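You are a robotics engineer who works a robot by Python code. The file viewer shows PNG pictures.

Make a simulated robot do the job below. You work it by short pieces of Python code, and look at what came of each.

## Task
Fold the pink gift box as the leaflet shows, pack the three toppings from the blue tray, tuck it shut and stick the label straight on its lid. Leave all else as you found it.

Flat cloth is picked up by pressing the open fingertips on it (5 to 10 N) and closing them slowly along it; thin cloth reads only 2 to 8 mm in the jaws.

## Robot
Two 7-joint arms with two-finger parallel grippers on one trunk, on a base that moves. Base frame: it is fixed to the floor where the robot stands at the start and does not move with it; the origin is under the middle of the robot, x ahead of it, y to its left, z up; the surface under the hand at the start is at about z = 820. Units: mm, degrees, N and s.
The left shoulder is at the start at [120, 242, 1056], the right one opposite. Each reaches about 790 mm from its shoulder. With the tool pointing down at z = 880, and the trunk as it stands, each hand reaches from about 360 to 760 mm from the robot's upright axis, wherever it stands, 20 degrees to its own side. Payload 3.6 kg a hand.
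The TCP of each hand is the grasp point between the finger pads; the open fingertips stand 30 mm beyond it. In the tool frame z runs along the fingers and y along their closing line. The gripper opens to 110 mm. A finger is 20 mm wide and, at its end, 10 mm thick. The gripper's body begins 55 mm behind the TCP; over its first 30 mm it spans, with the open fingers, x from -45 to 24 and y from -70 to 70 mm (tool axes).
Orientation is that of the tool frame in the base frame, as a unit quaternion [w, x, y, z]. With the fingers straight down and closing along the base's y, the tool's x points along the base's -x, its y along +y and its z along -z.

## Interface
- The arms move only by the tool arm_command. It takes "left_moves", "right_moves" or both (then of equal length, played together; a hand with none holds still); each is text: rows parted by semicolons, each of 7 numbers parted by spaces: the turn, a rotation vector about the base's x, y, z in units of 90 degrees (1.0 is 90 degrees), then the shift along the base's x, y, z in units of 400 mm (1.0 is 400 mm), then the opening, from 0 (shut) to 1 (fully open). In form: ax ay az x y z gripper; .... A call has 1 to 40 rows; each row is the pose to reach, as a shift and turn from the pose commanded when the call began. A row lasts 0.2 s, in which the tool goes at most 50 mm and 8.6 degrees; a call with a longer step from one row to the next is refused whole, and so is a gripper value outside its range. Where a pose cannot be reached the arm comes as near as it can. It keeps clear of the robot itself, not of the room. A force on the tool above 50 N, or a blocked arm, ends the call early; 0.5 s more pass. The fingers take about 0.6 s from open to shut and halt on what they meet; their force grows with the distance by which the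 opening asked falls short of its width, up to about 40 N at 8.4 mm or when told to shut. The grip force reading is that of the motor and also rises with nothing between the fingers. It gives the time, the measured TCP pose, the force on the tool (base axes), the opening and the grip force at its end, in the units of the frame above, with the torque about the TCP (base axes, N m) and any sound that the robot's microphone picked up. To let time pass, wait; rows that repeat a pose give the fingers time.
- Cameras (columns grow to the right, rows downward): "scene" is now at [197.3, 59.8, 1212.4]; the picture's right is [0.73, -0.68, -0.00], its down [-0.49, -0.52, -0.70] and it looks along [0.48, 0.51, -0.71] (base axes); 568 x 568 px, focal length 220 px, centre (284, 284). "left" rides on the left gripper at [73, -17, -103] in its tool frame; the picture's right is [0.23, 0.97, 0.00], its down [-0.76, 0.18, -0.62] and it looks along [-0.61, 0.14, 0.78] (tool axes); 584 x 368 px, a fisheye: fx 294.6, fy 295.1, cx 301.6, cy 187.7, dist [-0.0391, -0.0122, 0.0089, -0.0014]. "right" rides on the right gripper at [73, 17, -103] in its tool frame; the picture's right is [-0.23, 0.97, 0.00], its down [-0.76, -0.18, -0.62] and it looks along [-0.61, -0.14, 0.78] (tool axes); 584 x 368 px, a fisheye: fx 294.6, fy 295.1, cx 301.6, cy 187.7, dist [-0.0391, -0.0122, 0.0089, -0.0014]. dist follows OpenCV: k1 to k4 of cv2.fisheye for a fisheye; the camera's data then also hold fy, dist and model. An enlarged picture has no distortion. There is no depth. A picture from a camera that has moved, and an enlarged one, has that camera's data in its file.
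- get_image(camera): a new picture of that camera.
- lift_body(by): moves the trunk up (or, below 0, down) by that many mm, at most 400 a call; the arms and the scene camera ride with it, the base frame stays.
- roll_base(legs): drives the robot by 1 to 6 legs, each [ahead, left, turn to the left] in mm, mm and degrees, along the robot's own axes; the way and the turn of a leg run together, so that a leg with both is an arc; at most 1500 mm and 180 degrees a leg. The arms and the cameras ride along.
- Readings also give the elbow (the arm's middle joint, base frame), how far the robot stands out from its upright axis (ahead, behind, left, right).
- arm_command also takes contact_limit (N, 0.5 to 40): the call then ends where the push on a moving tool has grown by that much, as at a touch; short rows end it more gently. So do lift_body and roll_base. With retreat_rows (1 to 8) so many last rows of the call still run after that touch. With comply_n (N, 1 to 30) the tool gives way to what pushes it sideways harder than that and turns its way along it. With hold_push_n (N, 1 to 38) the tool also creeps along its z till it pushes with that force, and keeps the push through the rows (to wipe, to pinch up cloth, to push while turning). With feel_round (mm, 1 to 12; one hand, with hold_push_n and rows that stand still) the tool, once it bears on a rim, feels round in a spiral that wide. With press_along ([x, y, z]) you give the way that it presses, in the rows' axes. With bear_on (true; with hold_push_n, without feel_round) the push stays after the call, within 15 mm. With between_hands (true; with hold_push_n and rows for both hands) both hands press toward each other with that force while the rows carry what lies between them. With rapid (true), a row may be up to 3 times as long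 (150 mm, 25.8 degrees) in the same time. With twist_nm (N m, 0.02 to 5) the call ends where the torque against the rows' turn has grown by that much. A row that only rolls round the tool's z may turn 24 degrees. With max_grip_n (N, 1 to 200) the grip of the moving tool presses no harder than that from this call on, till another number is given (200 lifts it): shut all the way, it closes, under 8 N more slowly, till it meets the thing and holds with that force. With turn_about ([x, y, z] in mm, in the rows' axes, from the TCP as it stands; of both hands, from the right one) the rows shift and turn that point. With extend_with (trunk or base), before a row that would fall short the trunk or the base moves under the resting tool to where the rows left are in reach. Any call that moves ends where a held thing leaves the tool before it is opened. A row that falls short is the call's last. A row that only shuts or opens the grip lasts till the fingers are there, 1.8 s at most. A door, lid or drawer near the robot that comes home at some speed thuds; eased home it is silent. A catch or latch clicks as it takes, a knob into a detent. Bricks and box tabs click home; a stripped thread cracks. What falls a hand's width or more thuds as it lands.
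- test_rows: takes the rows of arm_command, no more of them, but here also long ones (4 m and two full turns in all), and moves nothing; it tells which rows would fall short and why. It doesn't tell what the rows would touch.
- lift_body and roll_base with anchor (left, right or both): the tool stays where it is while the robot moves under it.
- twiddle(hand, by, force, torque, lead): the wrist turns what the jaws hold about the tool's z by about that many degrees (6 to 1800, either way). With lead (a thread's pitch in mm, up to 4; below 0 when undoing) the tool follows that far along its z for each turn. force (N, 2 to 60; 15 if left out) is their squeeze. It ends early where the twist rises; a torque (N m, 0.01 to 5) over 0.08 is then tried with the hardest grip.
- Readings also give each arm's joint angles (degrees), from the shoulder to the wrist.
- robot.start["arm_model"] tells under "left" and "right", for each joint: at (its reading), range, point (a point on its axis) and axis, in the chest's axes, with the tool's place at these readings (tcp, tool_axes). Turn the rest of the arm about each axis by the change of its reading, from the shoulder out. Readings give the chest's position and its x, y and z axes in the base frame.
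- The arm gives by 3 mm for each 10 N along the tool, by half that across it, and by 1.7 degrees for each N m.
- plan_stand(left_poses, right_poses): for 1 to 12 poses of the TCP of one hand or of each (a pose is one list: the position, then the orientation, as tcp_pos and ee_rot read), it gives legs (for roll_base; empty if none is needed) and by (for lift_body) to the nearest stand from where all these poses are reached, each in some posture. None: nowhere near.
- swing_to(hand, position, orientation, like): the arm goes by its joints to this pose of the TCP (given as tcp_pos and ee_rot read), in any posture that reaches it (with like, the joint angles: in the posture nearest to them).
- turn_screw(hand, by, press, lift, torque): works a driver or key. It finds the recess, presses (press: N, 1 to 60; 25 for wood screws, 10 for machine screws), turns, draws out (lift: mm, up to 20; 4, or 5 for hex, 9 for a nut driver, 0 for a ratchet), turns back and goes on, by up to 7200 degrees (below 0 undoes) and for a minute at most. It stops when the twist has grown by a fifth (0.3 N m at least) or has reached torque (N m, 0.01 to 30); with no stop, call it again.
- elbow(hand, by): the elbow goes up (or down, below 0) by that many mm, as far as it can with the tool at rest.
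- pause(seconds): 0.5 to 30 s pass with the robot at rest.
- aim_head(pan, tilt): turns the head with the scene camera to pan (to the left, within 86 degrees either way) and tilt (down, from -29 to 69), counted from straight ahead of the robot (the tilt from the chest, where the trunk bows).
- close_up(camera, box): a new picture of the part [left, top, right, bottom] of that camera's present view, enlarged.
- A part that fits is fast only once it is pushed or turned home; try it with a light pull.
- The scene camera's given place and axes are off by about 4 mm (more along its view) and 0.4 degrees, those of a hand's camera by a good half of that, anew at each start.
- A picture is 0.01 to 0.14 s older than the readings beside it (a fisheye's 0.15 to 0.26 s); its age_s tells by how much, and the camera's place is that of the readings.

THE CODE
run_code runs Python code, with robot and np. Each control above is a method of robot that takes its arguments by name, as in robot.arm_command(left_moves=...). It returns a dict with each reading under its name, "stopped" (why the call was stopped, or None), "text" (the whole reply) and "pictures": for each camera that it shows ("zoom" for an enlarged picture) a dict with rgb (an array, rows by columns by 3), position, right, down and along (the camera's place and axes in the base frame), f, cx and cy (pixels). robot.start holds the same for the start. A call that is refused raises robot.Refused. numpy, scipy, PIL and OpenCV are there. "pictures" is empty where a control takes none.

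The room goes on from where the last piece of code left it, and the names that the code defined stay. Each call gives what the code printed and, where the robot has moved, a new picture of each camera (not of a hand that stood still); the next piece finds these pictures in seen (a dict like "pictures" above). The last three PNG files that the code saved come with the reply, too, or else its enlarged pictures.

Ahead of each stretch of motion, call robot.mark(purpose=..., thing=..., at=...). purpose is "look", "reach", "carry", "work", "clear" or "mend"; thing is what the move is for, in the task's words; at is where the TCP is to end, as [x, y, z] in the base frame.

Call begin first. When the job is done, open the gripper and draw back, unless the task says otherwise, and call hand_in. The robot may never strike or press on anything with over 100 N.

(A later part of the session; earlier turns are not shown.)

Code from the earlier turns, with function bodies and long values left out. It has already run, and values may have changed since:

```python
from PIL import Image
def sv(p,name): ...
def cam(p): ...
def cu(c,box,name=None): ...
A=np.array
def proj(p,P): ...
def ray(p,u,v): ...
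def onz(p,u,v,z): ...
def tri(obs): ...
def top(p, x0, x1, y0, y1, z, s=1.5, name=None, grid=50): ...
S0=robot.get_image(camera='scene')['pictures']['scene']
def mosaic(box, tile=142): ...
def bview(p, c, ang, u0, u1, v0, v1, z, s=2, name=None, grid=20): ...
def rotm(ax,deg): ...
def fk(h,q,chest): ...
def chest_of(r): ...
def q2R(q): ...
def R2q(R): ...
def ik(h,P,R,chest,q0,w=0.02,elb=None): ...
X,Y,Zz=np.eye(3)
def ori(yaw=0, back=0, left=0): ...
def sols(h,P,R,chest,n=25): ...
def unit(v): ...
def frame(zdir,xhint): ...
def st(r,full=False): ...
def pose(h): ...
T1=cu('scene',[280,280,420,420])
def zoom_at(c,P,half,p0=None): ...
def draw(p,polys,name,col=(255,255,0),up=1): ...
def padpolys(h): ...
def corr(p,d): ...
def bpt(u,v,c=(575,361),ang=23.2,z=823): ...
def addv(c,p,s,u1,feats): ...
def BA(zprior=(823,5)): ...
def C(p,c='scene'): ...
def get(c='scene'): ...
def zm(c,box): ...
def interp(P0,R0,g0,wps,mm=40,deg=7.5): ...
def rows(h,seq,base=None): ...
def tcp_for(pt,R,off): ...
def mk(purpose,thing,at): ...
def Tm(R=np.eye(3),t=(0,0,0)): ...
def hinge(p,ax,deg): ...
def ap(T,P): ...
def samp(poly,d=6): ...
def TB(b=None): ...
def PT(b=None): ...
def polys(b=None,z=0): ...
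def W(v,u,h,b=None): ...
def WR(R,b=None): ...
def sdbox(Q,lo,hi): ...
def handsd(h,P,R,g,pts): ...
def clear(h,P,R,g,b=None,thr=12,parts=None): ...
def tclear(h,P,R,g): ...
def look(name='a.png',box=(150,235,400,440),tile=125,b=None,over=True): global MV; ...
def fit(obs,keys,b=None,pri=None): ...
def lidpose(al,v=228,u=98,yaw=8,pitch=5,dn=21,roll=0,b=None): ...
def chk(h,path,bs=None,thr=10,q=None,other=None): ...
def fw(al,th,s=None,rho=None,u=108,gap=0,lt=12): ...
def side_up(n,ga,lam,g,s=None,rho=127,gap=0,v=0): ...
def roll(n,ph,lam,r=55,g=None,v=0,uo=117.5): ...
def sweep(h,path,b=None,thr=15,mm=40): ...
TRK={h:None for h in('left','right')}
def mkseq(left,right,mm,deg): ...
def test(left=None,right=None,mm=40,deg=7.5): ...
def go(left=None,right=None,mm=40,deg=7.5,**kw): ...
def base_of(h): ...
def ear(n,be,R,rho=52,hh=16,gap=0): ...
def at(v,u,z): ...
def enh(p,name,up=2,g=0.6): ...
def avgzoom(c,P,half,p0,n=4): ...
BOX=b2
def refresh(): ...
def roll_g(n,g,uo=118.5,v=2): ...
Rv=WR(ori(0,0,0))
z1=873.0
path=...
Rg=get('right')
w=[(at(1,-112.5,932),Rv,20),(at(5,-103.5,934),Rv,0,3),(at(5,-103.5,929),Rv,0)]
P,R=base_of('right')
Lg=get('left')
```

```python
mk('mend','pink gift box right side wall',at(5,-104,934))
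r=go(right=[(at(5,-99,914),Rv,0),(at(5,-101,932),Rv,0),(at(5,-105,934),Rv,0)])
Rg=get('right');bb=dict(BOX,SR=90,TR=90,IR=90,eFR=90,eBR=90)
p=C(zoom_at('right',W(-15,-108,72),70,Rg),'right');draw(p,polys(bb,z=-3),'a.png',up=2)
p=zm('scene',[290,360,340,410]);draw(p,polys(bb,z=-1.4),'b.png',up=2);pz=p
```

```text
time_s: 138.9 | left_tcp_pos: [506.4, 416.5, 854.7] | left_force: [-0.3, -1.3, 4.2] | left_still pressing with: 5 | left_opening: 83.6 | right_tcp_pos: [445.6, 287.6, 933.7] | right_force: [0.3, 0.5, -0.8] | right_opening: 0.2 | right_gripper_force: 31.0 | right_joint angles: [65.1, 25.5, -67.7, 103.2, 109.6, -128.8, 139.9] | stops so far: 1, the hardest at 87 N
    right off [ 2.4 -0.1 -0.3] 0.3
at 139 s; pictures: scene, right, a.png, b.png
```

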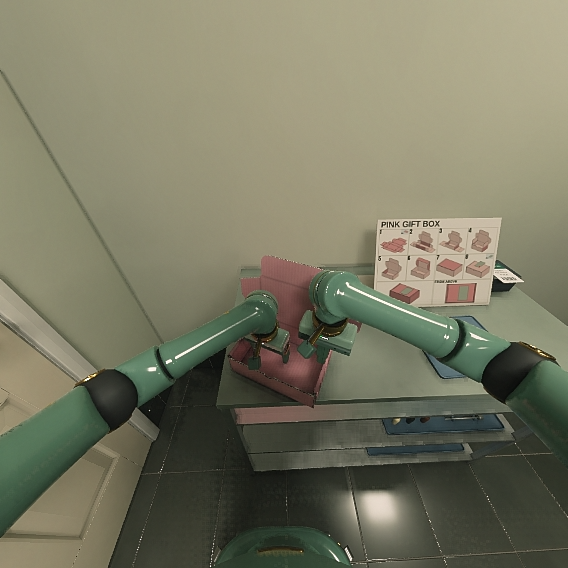

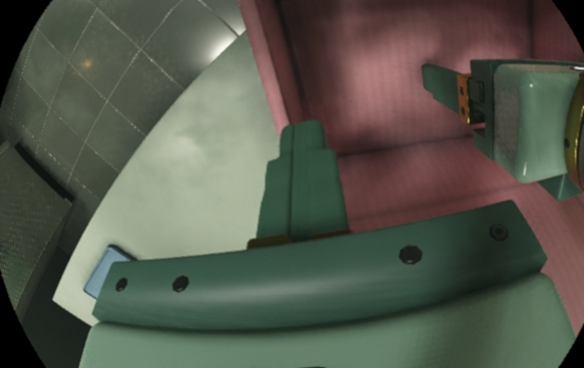

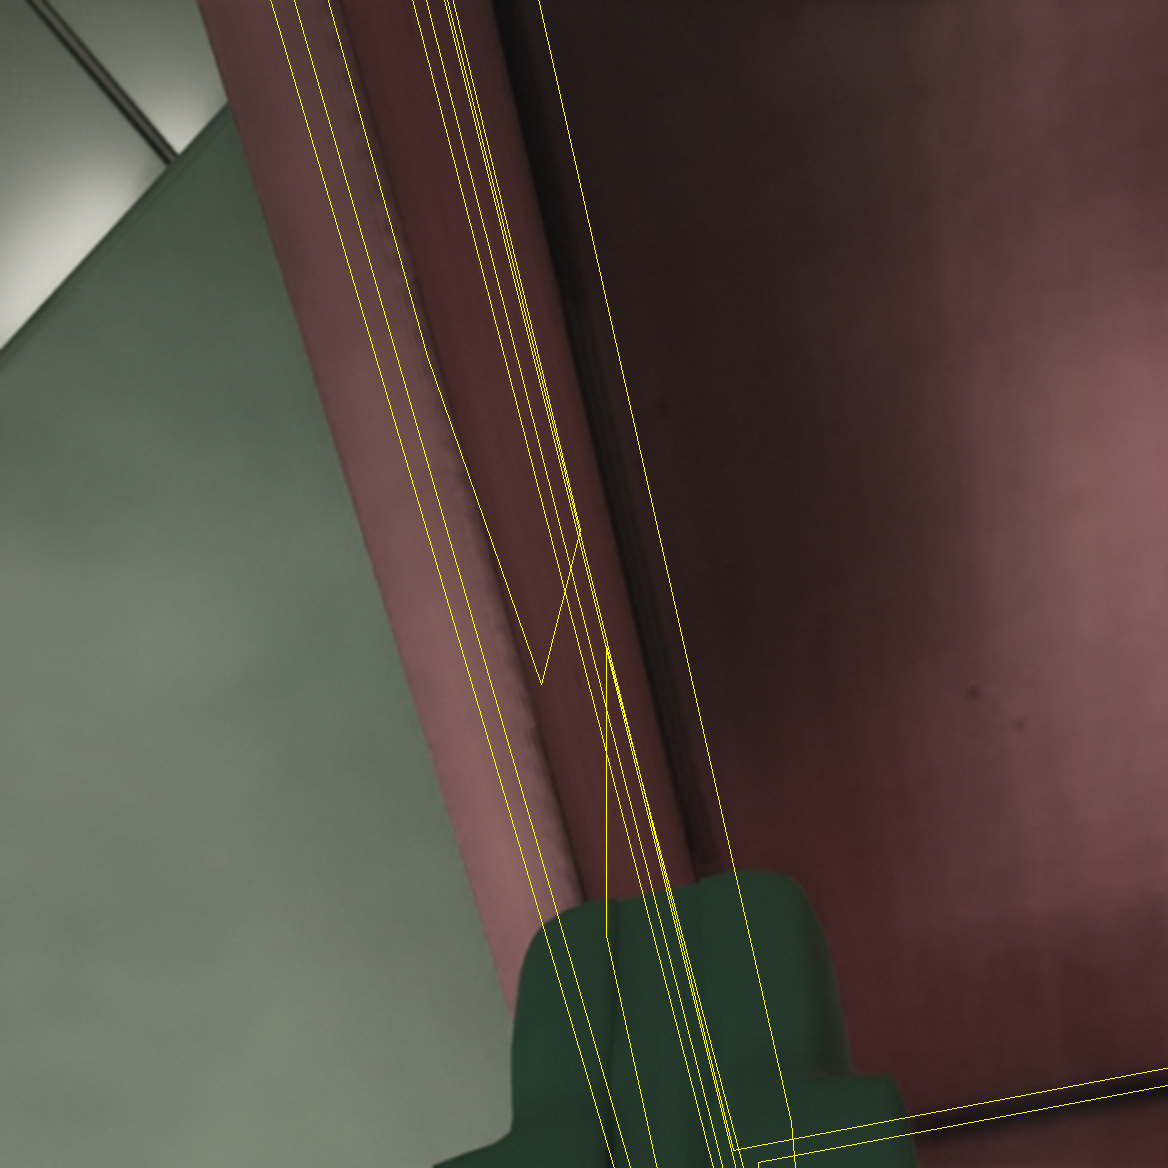

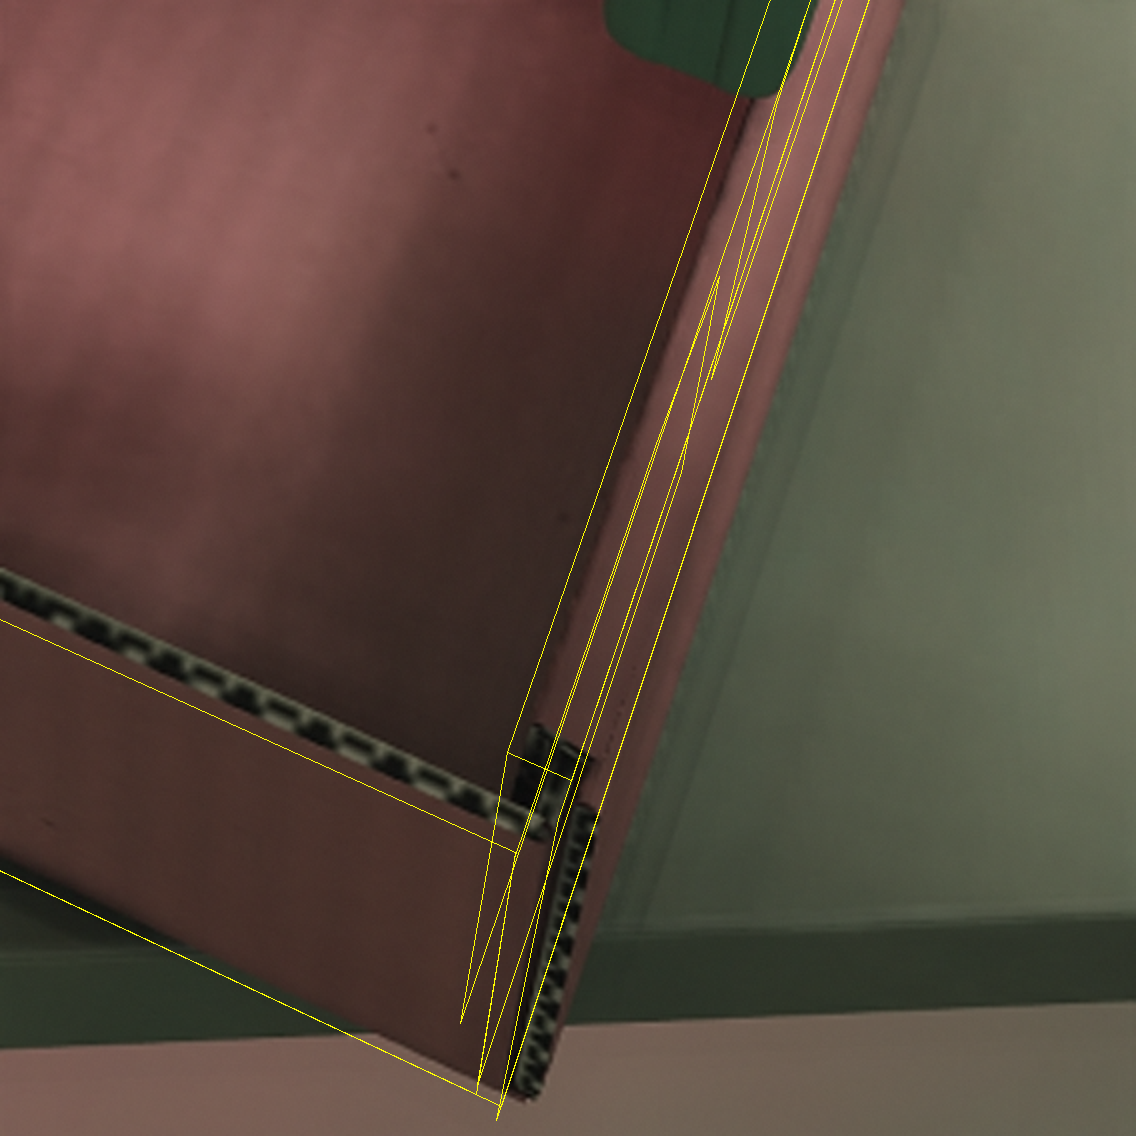

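```python
mk('work','pink gift box right side wall',at(5,-111,924))
r=go(right=[(at(4,-111.5,931),Rv,0),(at(4,-111.5,910),Rv,0,12)],contact_limit=28)
Lg=get('left');enh(avgzoom('left',W(39,-108,0),24,Lg),'a.png',up=1)
```

```text
time_s: 141.8 | left_tcp_pos: [506.3, 416.5, 854.7] | left_force: [-1.9, 1.0, 6.5] | left_still pressing with: 5 | left_opening: 83.7 | right_tcp_pos: [441.1, 281.8, 926.3] | right_force: [1.1, 0.9, 3.3] | right_opening: 0.2 | right_gripper_force: 30.2 | right_joint angles: [63.2, 26.3, -66.8, 104.0, 108.2, -128.8, 139.1] | stops so far: 1, the hardest at 87 N | stopped in row 12 (right hand): the force on the tool changed by as much as was asked; the commanded pose now lies on the row's line, as far along as the tool got
    right off [ 1.6 -0.5 16.3] 0.3
at 142 s; pictures: scene, right, a.png
```

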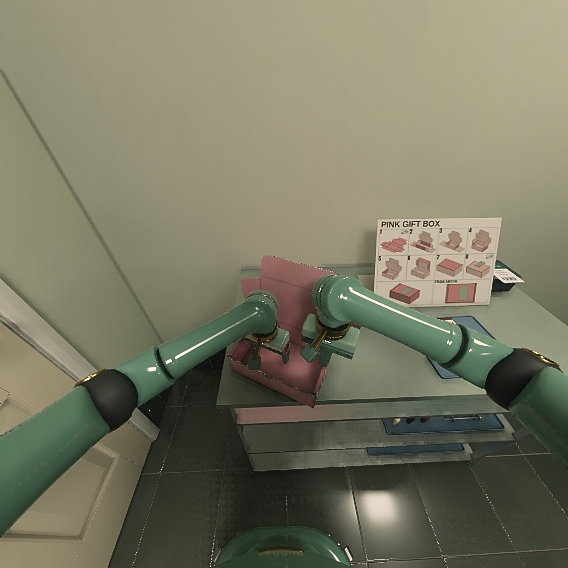

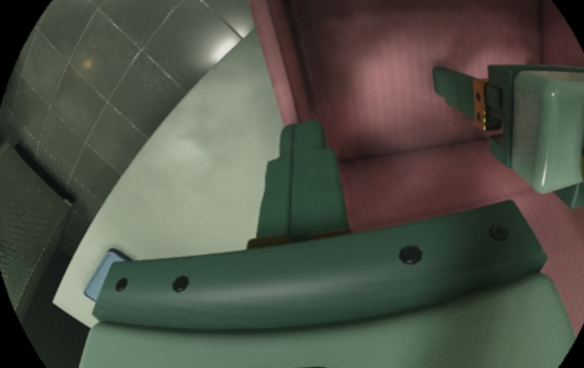

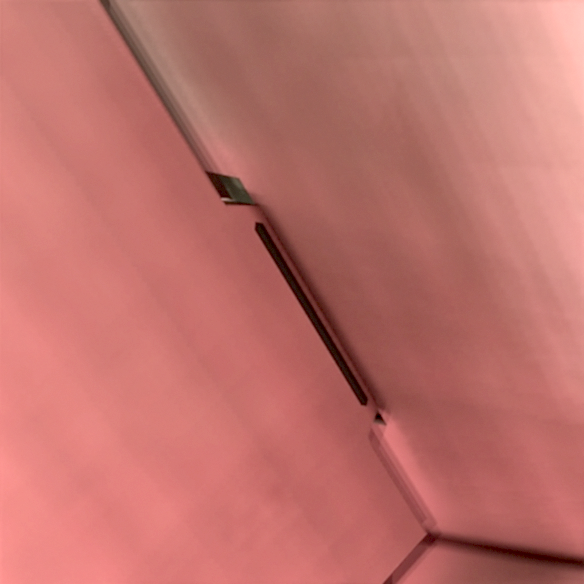

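```python
P,R=pose('right')
r=go(right=[(P,R,0,8)],hold_push_n=36,press_along=[0,0,-1])
Lg=get('left');enh(avgzoom('left',W(39,-108,0),24,Lg),'a.png',up=1)
```

```text
time_s: 143.6 | left_tcp_pos: [507.2, 415.3, 853.0] | left_force: [1.9, -0.1, 4.6] | left_mean force: [1.79, 0.0, 4.63] | left_still pressing with: 5 | left_opening: 83.7 | right_tcp_pos: [440.8, 282.0, 925.1] | right_force: [-1.2, -1.8, 35.6] | right_mean force: [0.1, -1.25, 30.23] | right_opening: 0.2 | right_gripper_force: 31.2 | right_joint angles: [62.9, 26.3, -66.6, 103.6, 107.7, -128.2, 138.2] | stops so far: 1, the hardest at 87 N
    right off [-0.3  0.2 -1.2] 0.3
at 144 s; pictures: scene, a.png
```

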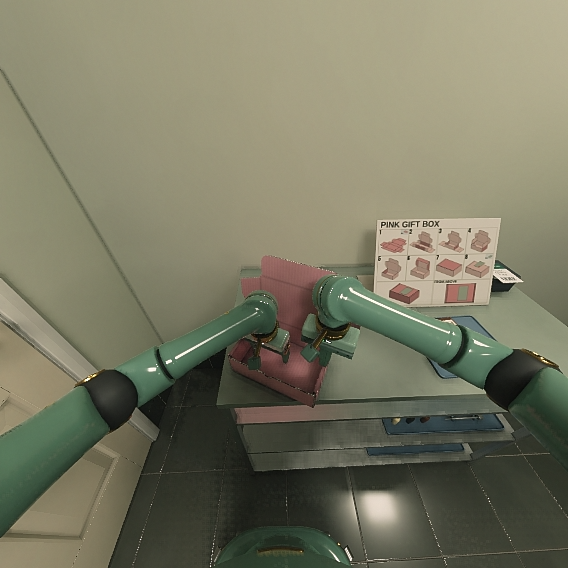

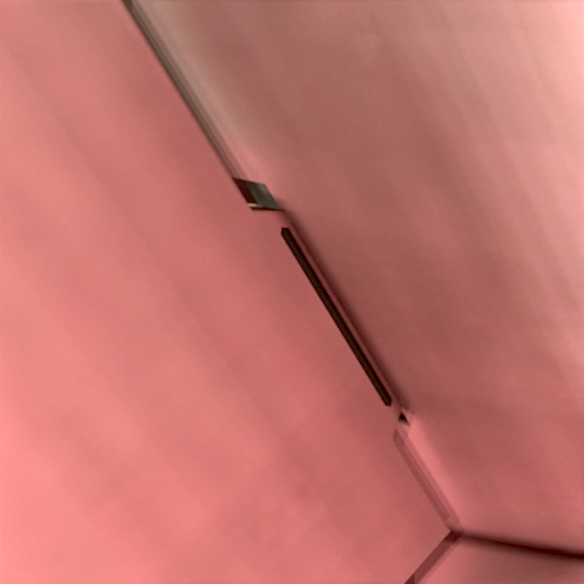

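```python
P,R=pose('right');print(ap(np.linalg.inv(TB()),P))
w=[(P+[0,0,16],R,0),(at(2,-115,940),Rv,28,2),(at(2,-115,878),Rv,28,3)]
mk('mend','pink gift box right side wall',w[-1][0])
r=go(right=w[:2]);P2=pose('right')[0]
TRK['right']=None
r=go(right=w[2:])
P,R=base_of('right')
r=go(right=[(P,R,0)],max_grip_n=15)
Lg=get('left');enh(avgzoom('left',W(39,-108,0),24,Lg),'a.png',up=1)
```

```text
[   5.28349235 -111.18419271  102.7       ]
time_s: 144.6 | left_tcp_pos: [506.0, 417.2, 853.4] | left_force: [0.1, 0.2, 5.9] | left_still pressing with: 5 | left_opening: 83.7 | right_tcp_pos: [433.8, 279.0, 924.0] | right_force: [0.3, 0.3, 0.1] | right_opening: 28.2 | right_gripper_force: 0.2 | right_joint angles: [63.3, 27.5, -67.5, 105.6, 108.6, -128.0, 139.8] | stops so far: 1, the hardest at 87 N
    right off [ -2.4  -0.9 -16. ] 0.3
time_s: 145.7 | left_tcp_pos: [506.0, 417.2, 853.4] | left_force: [-1.6, -0.2, 3.2] | left_still pressing with: 5 | left_opening: 83.7 | right_tcp_pos: [436.1, 279.6, 878.6] | right_force: [0.5, -0.7, -0.4] | right_opening: 28.2 | right_gripper_force: 0.1 | right_joint angles: [56.4, 25.6, -66.1, 101.3, 98.8, -124.4, 133.3] | stops so far: 1, the hardest at 87 N
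    right off [-0.1 -0.3  0.6] 0.5
time_s: 147.4 | left_tcp_pos: [506.0, 417.0, 853.4] | left_force: [-1.5, 0.5, 5.9] | left_mean force: [-0.87, 0.5, 4.93] | left_still pressing with: 5 | left_opening: 83.7 | right_tcp_pos: [436.1, 279.5, 878.3] | right_force: [0.4, -0.2, -0.4] | right_mean force: [0.07, 0.06, 0.25] | right_opening: 8.9 | right_gripper_force: 15.8 | right_joint angles: [56.3, 25.6, -66.0, 101.3, 98.5, -124.2, 133.1] | stops so far: 1, the hardest at 87 N
    right off [-0.1 -0.4  0.3] 0.4
at 147 s; pictures: scene, right, a.png
```

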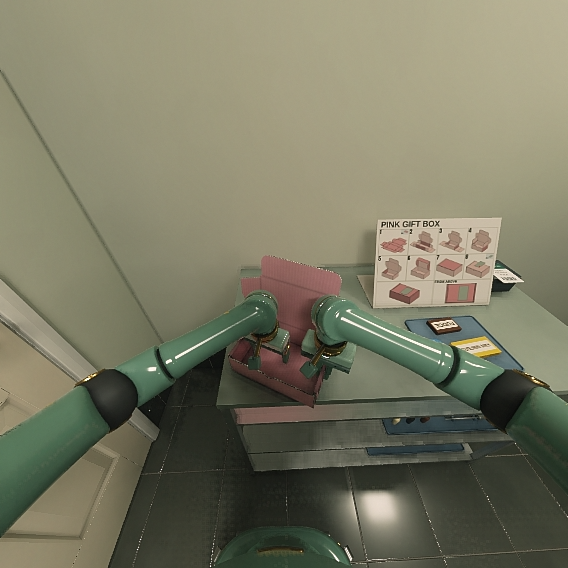

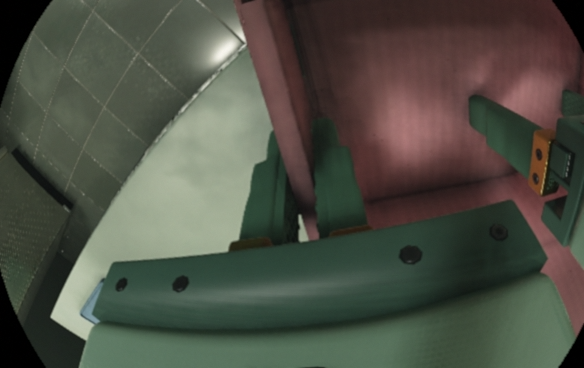

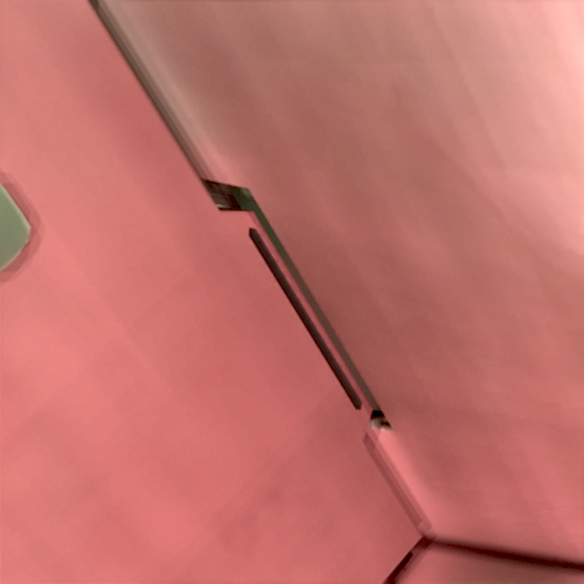

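```python
P,R=base_of('right')
mk('mend','pink gift box right side wall',P+[0,0,-8])
r=go(right=[(P+[0,0,-22],R,0,14)],contact_limit=38)
Lg=get('left');enh(avgzoom('left',W(39,-108,0),24,Lg),'a.png',up=1)
```

```text
time_s: 150.5 | left_tcp_pos: [506.9, 416.5, 855.7] | left_force: [0.9, 0.0, 5.0] | left_still pressing with: 5 | left_opening: 83.7 | right_tcp_pos: [437.9, 279.3, 866.0] | right_force: [-3.4, -2.1, 20.4] | right_opening: 9.6 | right_gripper_force: 18.9 | right_joint angles: [54.9, 25.1, -65.8, 99.5, 95.6, -122.4, 130.6] | heard: click, click | stops so far: 1, the hardest at 87 N
    right off [ 1.7 -0.6 10. ] 0.4
at 151 s; pictures: scene, right, a.png
```

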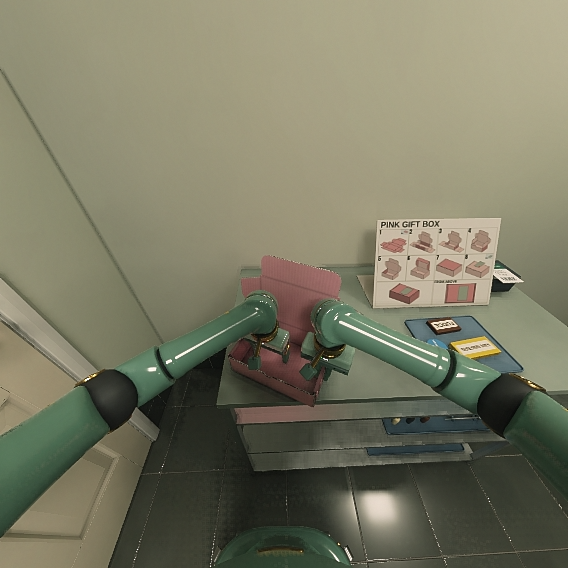

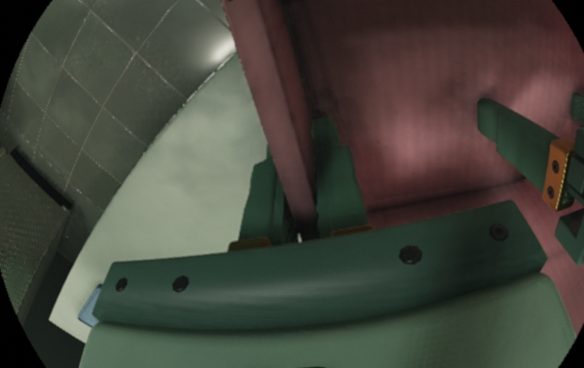

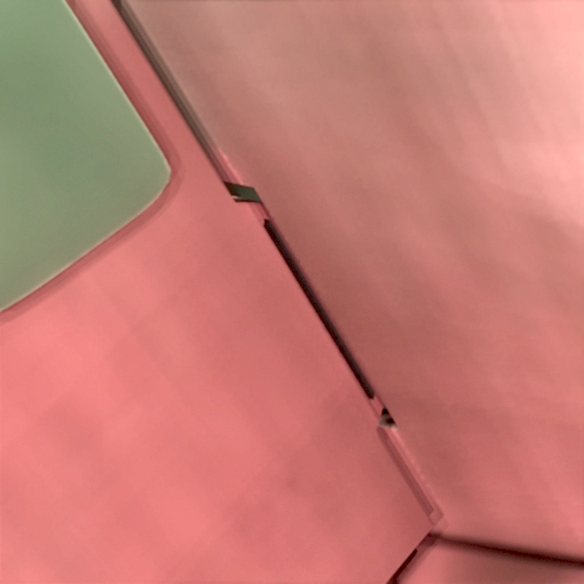

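```python
P,R=base_of('right')
r=go(right=[(P+[0,0,8],R,0,2)])
Lg=get('left');enh(avgzoom('left',W(39,-108,0),24,Lg),'a.png',up=1)
enh(avgzoom('left',W(-39,108,0),30,Lg),'c.png',up=1)
Rg=get('right');enh(avgzoom('right',W(-39,108,0),24,Rg),'b.png',up=1)
```

```text
time_s: 151.1 | left_tcp_pos: [507.1, 416.5, 855.6] | left_force: [-2.5, 2.0, 6.3] | left_still pressing with: 5 | left_opening: 83.7 | right_tcp_pos: [438.0, 279.3, 865.7] | right_force: [-1.1, -2.5, 2.0] | right_opening: 9.3 | right_gripper_force: 17.4 | right_joint angles: [55.0, 25.2, -66.1, 99.7, 95.7, -122.5, 131.0] | stops so far: 1, the hardest at 87 N
    right off [ 1.8 -0.6  1.7] 0.5
at 151 s; pictures: scene, a.png, c.png, b.png
```

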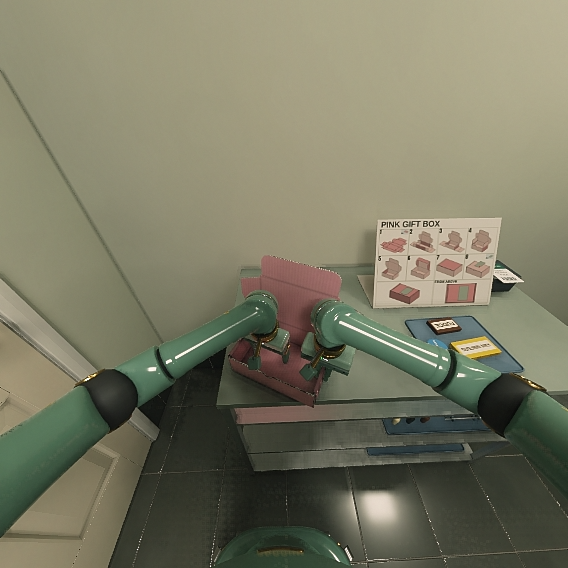

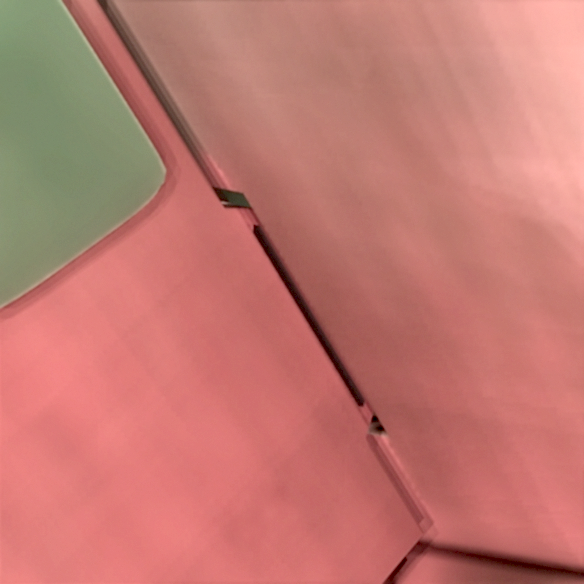

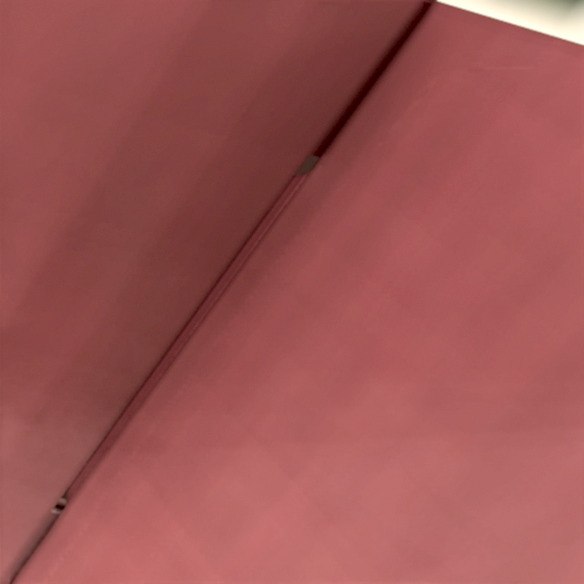

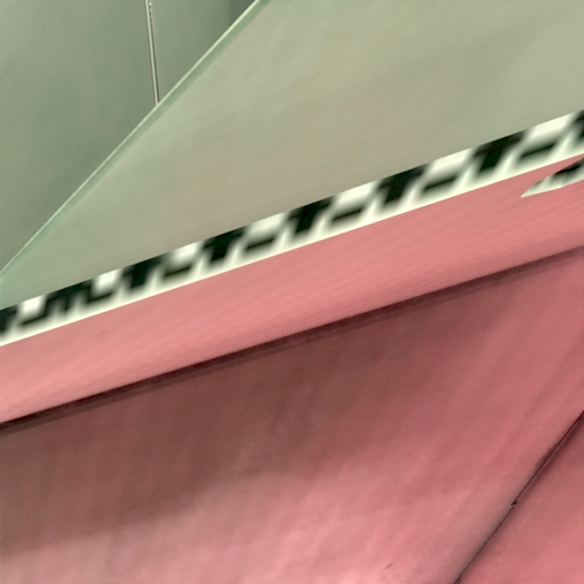

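```python
T1c=C(T1);sv(T1c,'a.png')
Tn=zm('scene',[470,250,540,320]);sv(Tn,'b.png')
S0c=C(S0);Image.fromarray(S0['rgb'][220:280,400:460]).resize((960,960),Image.BICUBIC).save('c.png')
```

```text
at 151 s; pictures: a.png, b.png, c.png
```

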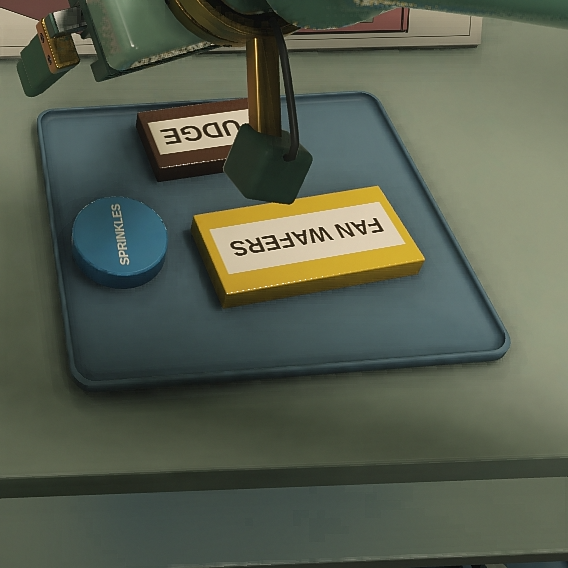

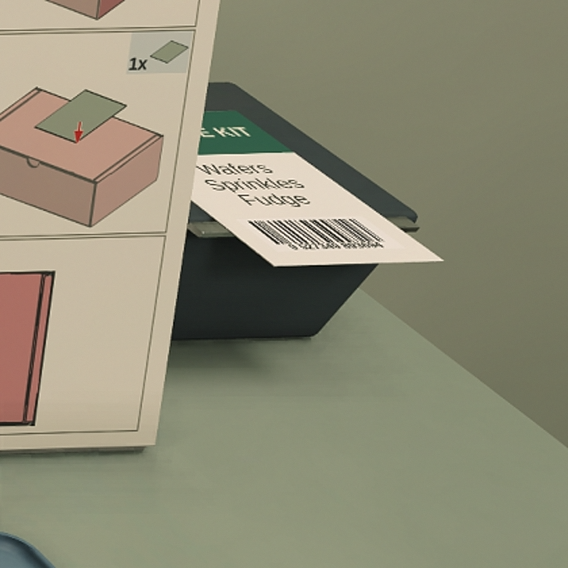

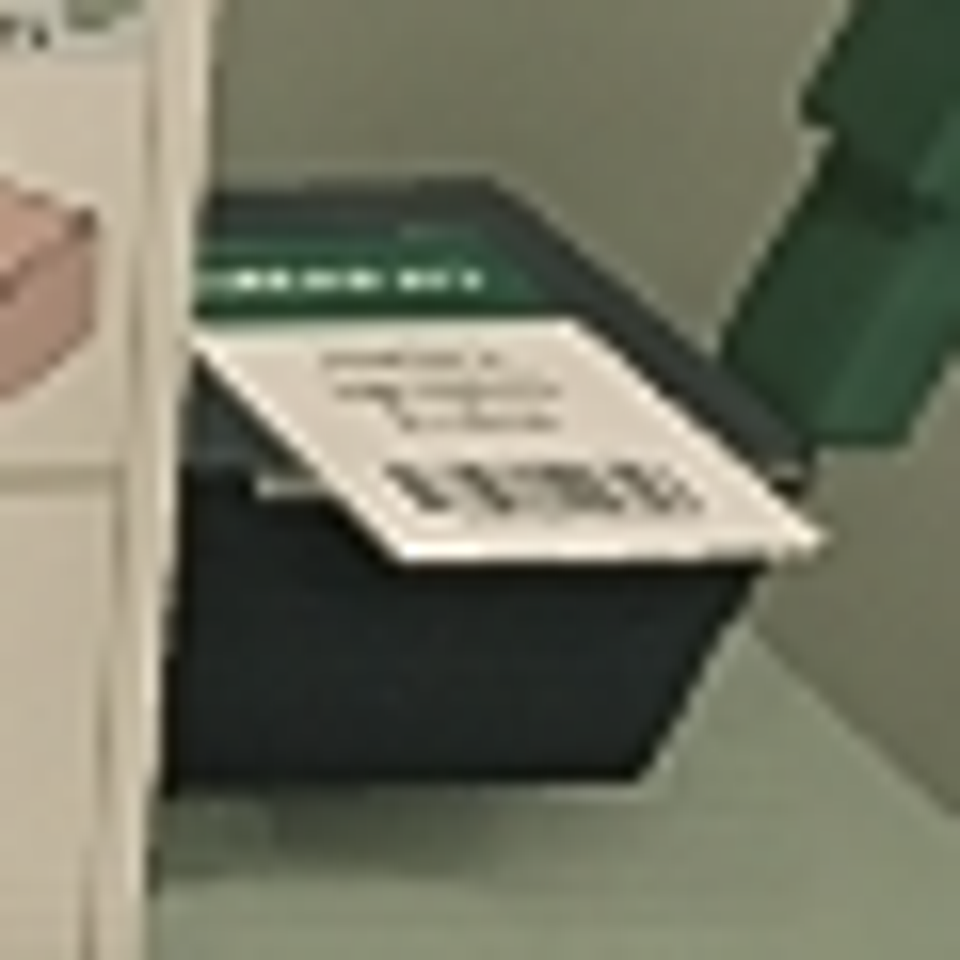

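```python
def s0(px,py,box=(395,215,70)): return (S0c,box[0]+px*box[2]/568,box[1]+py*box[2]/568)
for n,a,b in[('FL',(245,324),(274,266)),('FR',(463,319),(443,261)),('greenR',(330,205),(294,152)),('BR',(284,161),(240,111)),('disp bottom FR',(362,438),(315,336))]:
    X_,e=tri([s0(*a),(Tn,*b)]);print(n,np.round(X_,1),np.round(e,1))
tb=(280,260,150)
for n,a,b in[('waf TL',(198,257),(193,216)),('waf TR',(389,229),(379,186)),('waf FR',(441,304),(425,258)),('waf FL',(235,340),(226,294)),('fud FL',(162,211),(158,167)),('fud BL',(139,155),(137,113))]:
    print(n,np.round(onz(*s0(*a,tb),842),1),np.round(onz(T1c,*b,842),1))
print(onz(S0c,408,284,819.5),onz(S0c,259,287,819.5))
sv(zm('scene',[400,300,530,390]),'a.png')
```

```text
FL [ 742.4 -393.6  896. ] [0.1 0.1]
FR [ 744.6 -468.6  896.4] [0.1 0.1]
greenR [ 824.3 -466.4  896.4] [0.5 0.5]
BR [ 856.6 -465.3  897.5] [0.3 0.3]
disp bottom FR [ 774.5 -483.3  825.5] [0.6 0.6]
waf TL [ 535.7 -110.5  842. ] [ 534.  -110.5  842. ]
waf TR [ 556.  -227.3  842. ] [ 556. -228.  842.]
waf FR [ 502.9 -237.   842. ] [ 504.  -237.6  842. ]
waf FL [ 481.  -120.3  842. ] [ 481.4 -120.3  842. ]
fud FL [570.8 -94.8 842. ] [571.7 -94.6 842. ]
fud BL [619.2 -86.6 842. ] [618.3 -86.6 842. ]
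[ 709.78376221 -359.82193701  819.5       ] [698.61960683  63.39210333 819.5       ]
at 151 s; pictures: a.png
```

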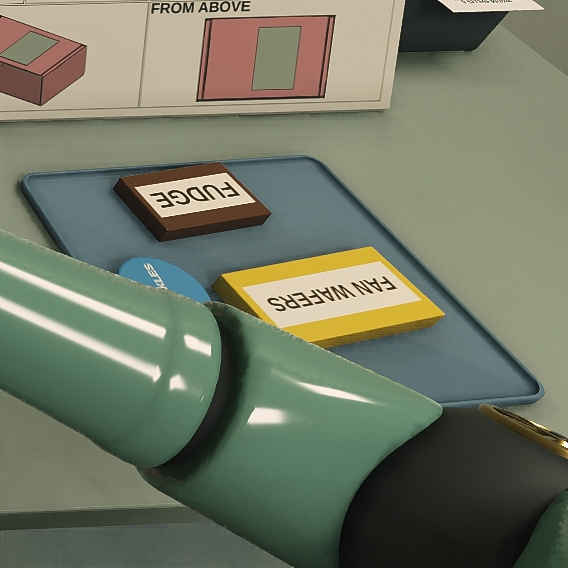

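```python
c_=W(2,-3.3,0);BOX.update(x=c_[0],y=c_[1],SR=90,TR=90,IR=90,eFR=90,eBR=90,F=87,B=85)
b3=dict(BOX,x=497,y=203,a=0)
Pl,Rl=pose('left');TRK['left']=(Pl+[0,0,-2],Rl)
RLw=ori(-45,35,15)
wl=[(Pl+[-5,2,95],Rl,84),(A([470,560,1010]),rotm(Zz,-50)@ori(0,40,0),40)]
sweep('left',wl);test(left=wl)
mk('clear','pink gift box',wl[-1][0])
r=go(left=wl)
Pr,Rr=base_of('right');D=TB(b3)@np.linalg.inv(TB());Pt=ap(D,Pr);Rt=D[:3,:3]@Rr
w=[(Pr+[0,0,3],Rr,0),(Pt+[0,0,3],Rt,0,8),(Pt,Rt,0)]
t=test(right=w)
mk('carry','pink gift box',Pt)
if 'every' in t: r=go(right=w);BOX=b3
look(box=(240,220,490,470));
```

```text
left sweep {'f+:eFL': (12.4, 0), 'f+:eBL': (12.3, 0), 'f+:TL': (8.6, 0), 'f+:IL': (8.6, 0)}
9 rows: every row is in reach
time_s: 153.4 | left_tcp_pos: [469.1, 564.1, 1010.1] | left_force: [0.4, 0.2, -0.9] | left_opening: 40.2 | left_gripper_force: 0.0 | left_joint angles: [37.7, 47.7, -30.2, 124.3, 88.8, -89.3, 26.9] | right_tcp_pos: [437.9, 279.7, 866.6] | right_force: [-0.7, 0.3, 2.2] | right_opening: 9.3 | stops so far: 1, the hardest at 87 N
    left off [-0.9  4.1  0.1] 0.5
10 rows: every row is in reach
time_s: 155.7 | left_tcp_pos: [469.1, 564.3, 1009.7] | left_force: [-0.1, 0.3, -0.3] | left_opening: 40.2 | right_tcp_pos: [501.0, 91.1, 865.7] | right_force: [-1.3, 0.6, 2.3] | right_opening: 9.3 | right_gripper_force: 17.0 | right_joint angles: [51.5, 42.2, -51.5, 88.9, 95.3, -113.9, 72.0] | stops so far: 1, the hardest at 87 N
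    right off [ 4.  -0.2  1.7] 0.4
at 156 s; pictures: scene, right, left, a.png
```

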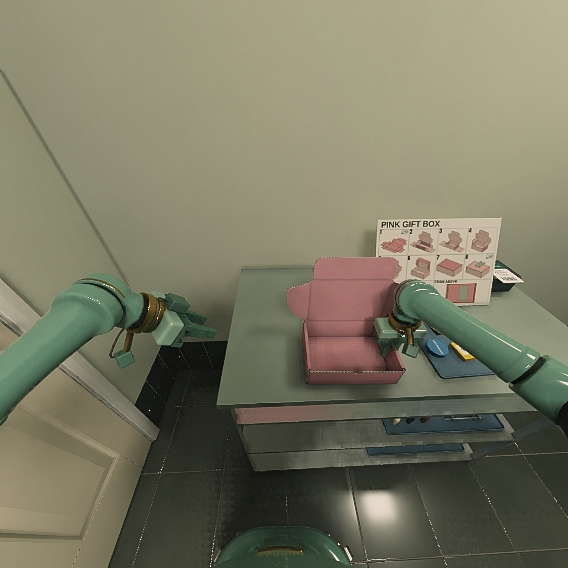

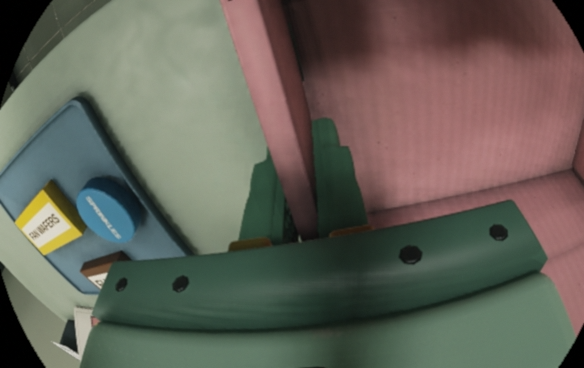

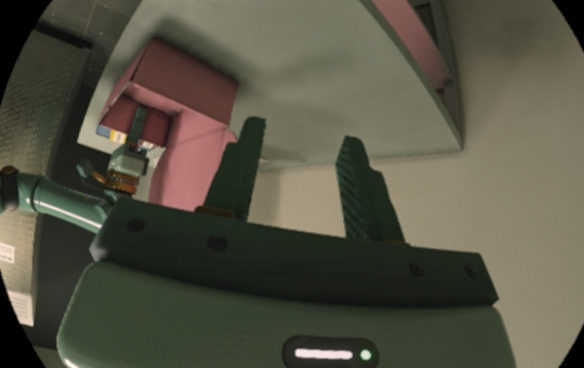

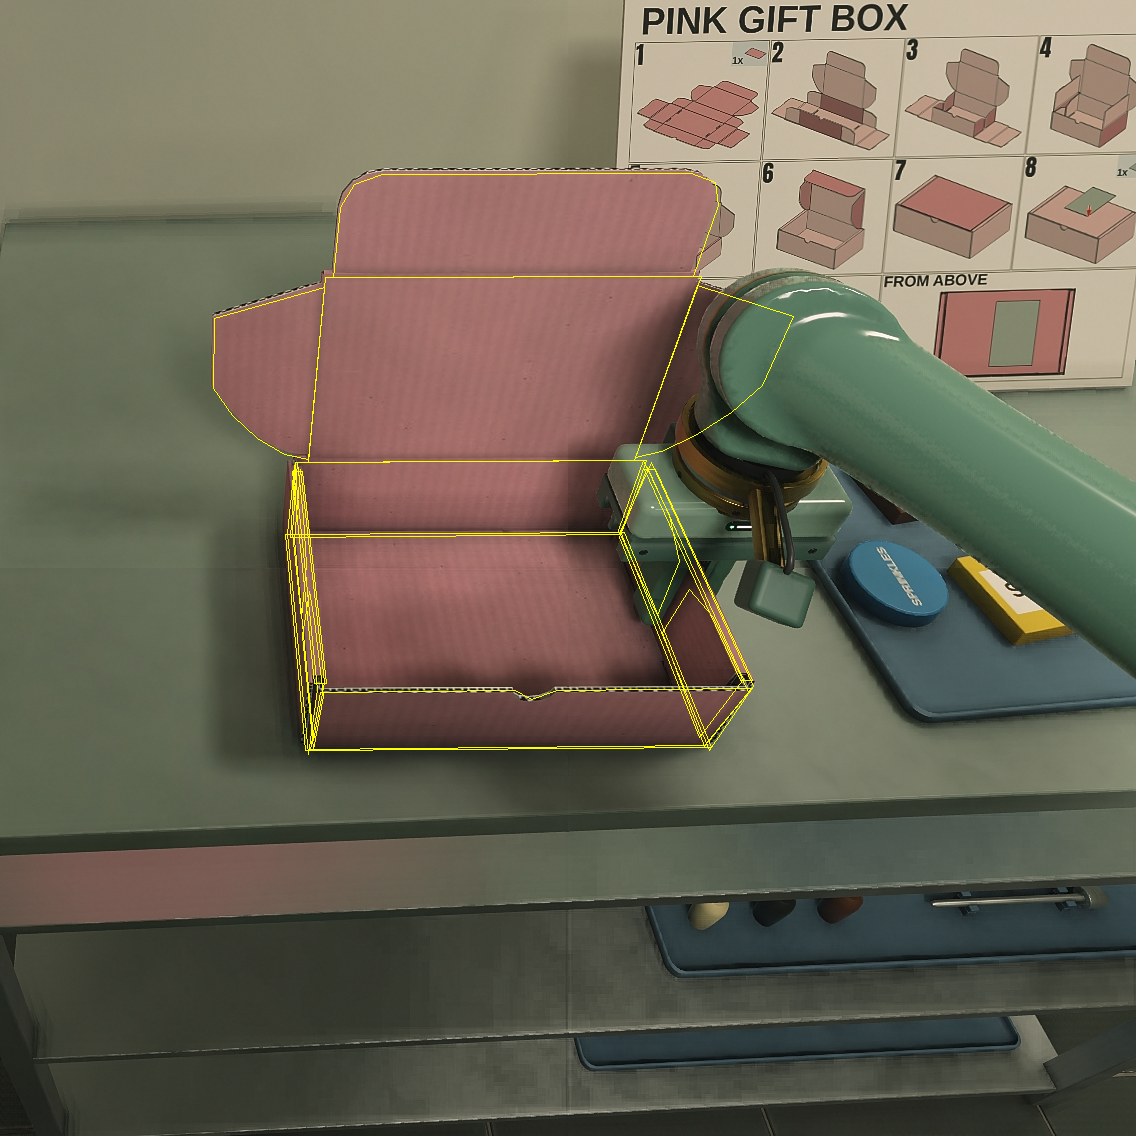

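```python
P,R=pose('right');TRK['right']=(P+[-1.5,0,-1],base_of('right')[1])
yw=P[1];Rv=ori()
w=[(P+[0,0,0],Rv,26),(A([P[0],yw,934]),Rv,26),(A([499,yw+6,934]),Rv,0,3),(A([499,yw+6,929]),Rv,0)]
mk('reach','pink gift box right side wall',w[-1][0])
r=go(right=w,max_grip_n=200)
P,R=base_of('right');mk('work','pink gift box right side wall',P+[0,0,-5])
r=go(right=[(P+[0,0,-18],R,0,10)],contact_limit=30)
Rg=get('right');enh(avgzoom('right',W(-39,-108,0),30,Rg),'b.png',up=1)
Sg=get('scene');enh(avgzoom('scene',W(0,-108,0),20,Sg),'a.png',up=1)
```

```text
time_s: 157.6 | left_tcp_pos: [469.4, 564.0, 1009.6] | left_force: [-0.2, -0.1, -0.3] | left_opening: 40.2 | right_tcp_pos: [500.2, 97.3, 930.1] | right_force: [0.7, 0.7, -0.4] | right_opening: 0.0 | right_gripper_force: 31.1 | right_joint angles: [58.4, 44.7, -52.5, 94.8, 107.2, -123.9, 82.0] | stops so far: 1, the hardest at 87 N
    right off [1.2 0.2 1.1] 0.3
time_s: 159.8 | left_tcp_pos: [469.7, 564.9, 1009.1] | left_force: [-0.3, -0.4, -0.1] | left_opening: 40.2 | right_tcp_pos: [498.2, 98.4, 923.4] | right_force: [2.5, -0.6, 22.7] | right_opening: 0.0 | right_gripper_force: 31.5 | right_joint angles: [57.1, 44.5, -52.1, 94.7, 104.7, -122.2, 80.6] | stops so far: 1, the hardest at 87 N
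    right off [-0.8  1.3 12.4] 0.7
at 160 s; pictures: scene, right, b.png, a.png
```

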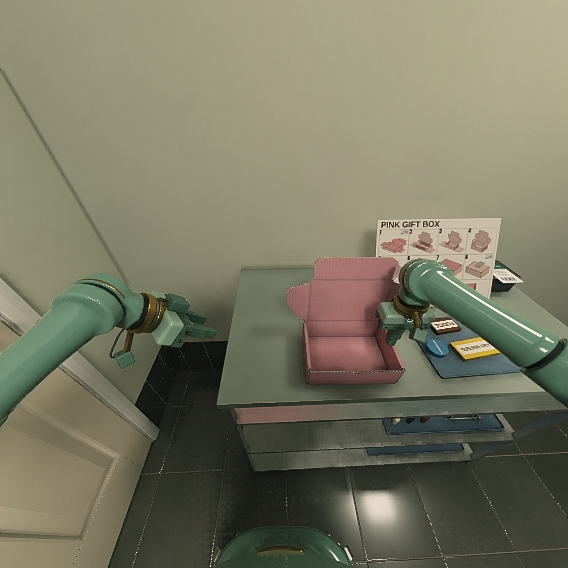

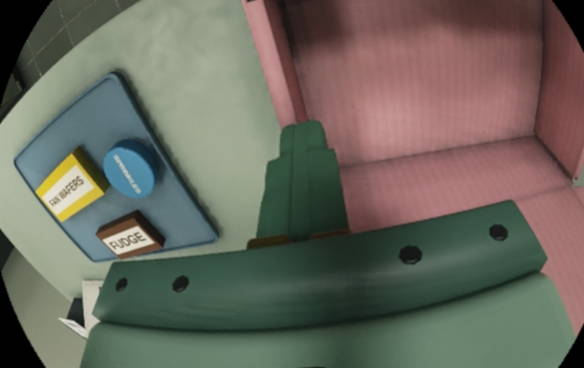

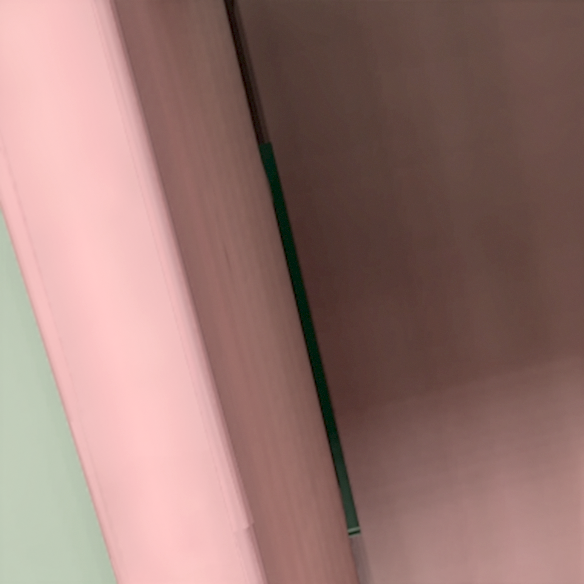

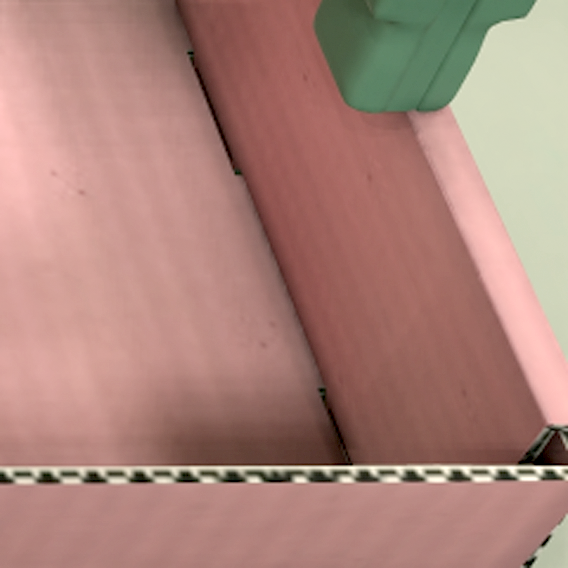

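```python
Rg0=get('right')
w=[(A([499,97,945]),Rv,0),(A([505,20,965]),ori(-35,0,0),85)]
mk('reach','wafers',[505,-165,965])
r=go(right=w)
r=st(robot.roll_base(legs=[[0,-183,0]]),True)
TRK={'left':None,'right':None}
Tz=zm('scene',[330,300,440,410]);sv(Tz,'a.png')
sv(zm('right',[150,0,450,250]),'b.png')
```

```text
time_s: 161.5 | left_tcp_pos: [469.4, 564.0, 1008.2] | left_force: [-0.4, 0.4, 0.4] | left_opening: 40.2 | right_tcp_pos: [503.1, 21.2, 965.8] | right_force: [0.0, -0.7, 1.0] | right_opening: 85.4 | right_gripper_force: 0.0 | right_joint angles: [63.6, 53.6, -53.3, 91.1, 113.7, -123.2, 107.7] | stops so far: 1, the hardest at 87 N
    right off [-1.9  1.2  0.8] 0.5
time_s: 163.4 | left_tcp_pos: [468.5, 379.2, 1009.3] | left_ee_rot: [0.314, 0.394, 0.852, -0.143] | left_force: [0.4, -0.3, -0.5] | left_ft_torque: [0.04, 0.01, 0.02] | left_opening: 40.2 | left_gripper_force: 0.0 | left_joint angles: [38.0, 47.6, -30.3, 124.3, 88.9, -89.5, 27.2] | left_elbow: [199.7, 662.6, 1040.0] | right_tcp_pos: [505.1, -161.4, 965.3] | right_ee_rot: [-0.003, 0.302, 0.953, -0.003] | right_force: [-0.4, -0.2, -0.3] | right_ft_torque: [0.03, 0.01, -0.01] | right_opening: 85.4 | right_gripper_force: 0.0 | right_joint angles: [63.6, 53.5, -53.2, 91.0, 113.6, -123.1, 107.4] | right_elbow: [244.1, -277.5, 1117.5] | trunk travel left (down, up): [-334.0, 430.0] | robot x, y, heading: [-1.2, 197.2, -0.2] | stands out: [560.0, 271.0, 539.0, 555.0] | chest position: [44.1, 198.6, 1220.1] | chest axes: [[0.9928, -0.001, -0.1195], [0.0011, 1.0, 0.0008], [0.1195, -0.0009, 0.9928]] | head pan, tilt: [0.1, 40.0] | stops so far: 1, the hardest at 87 N
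at 163 s; pictures: scene, right, left, a.png, b.png
```

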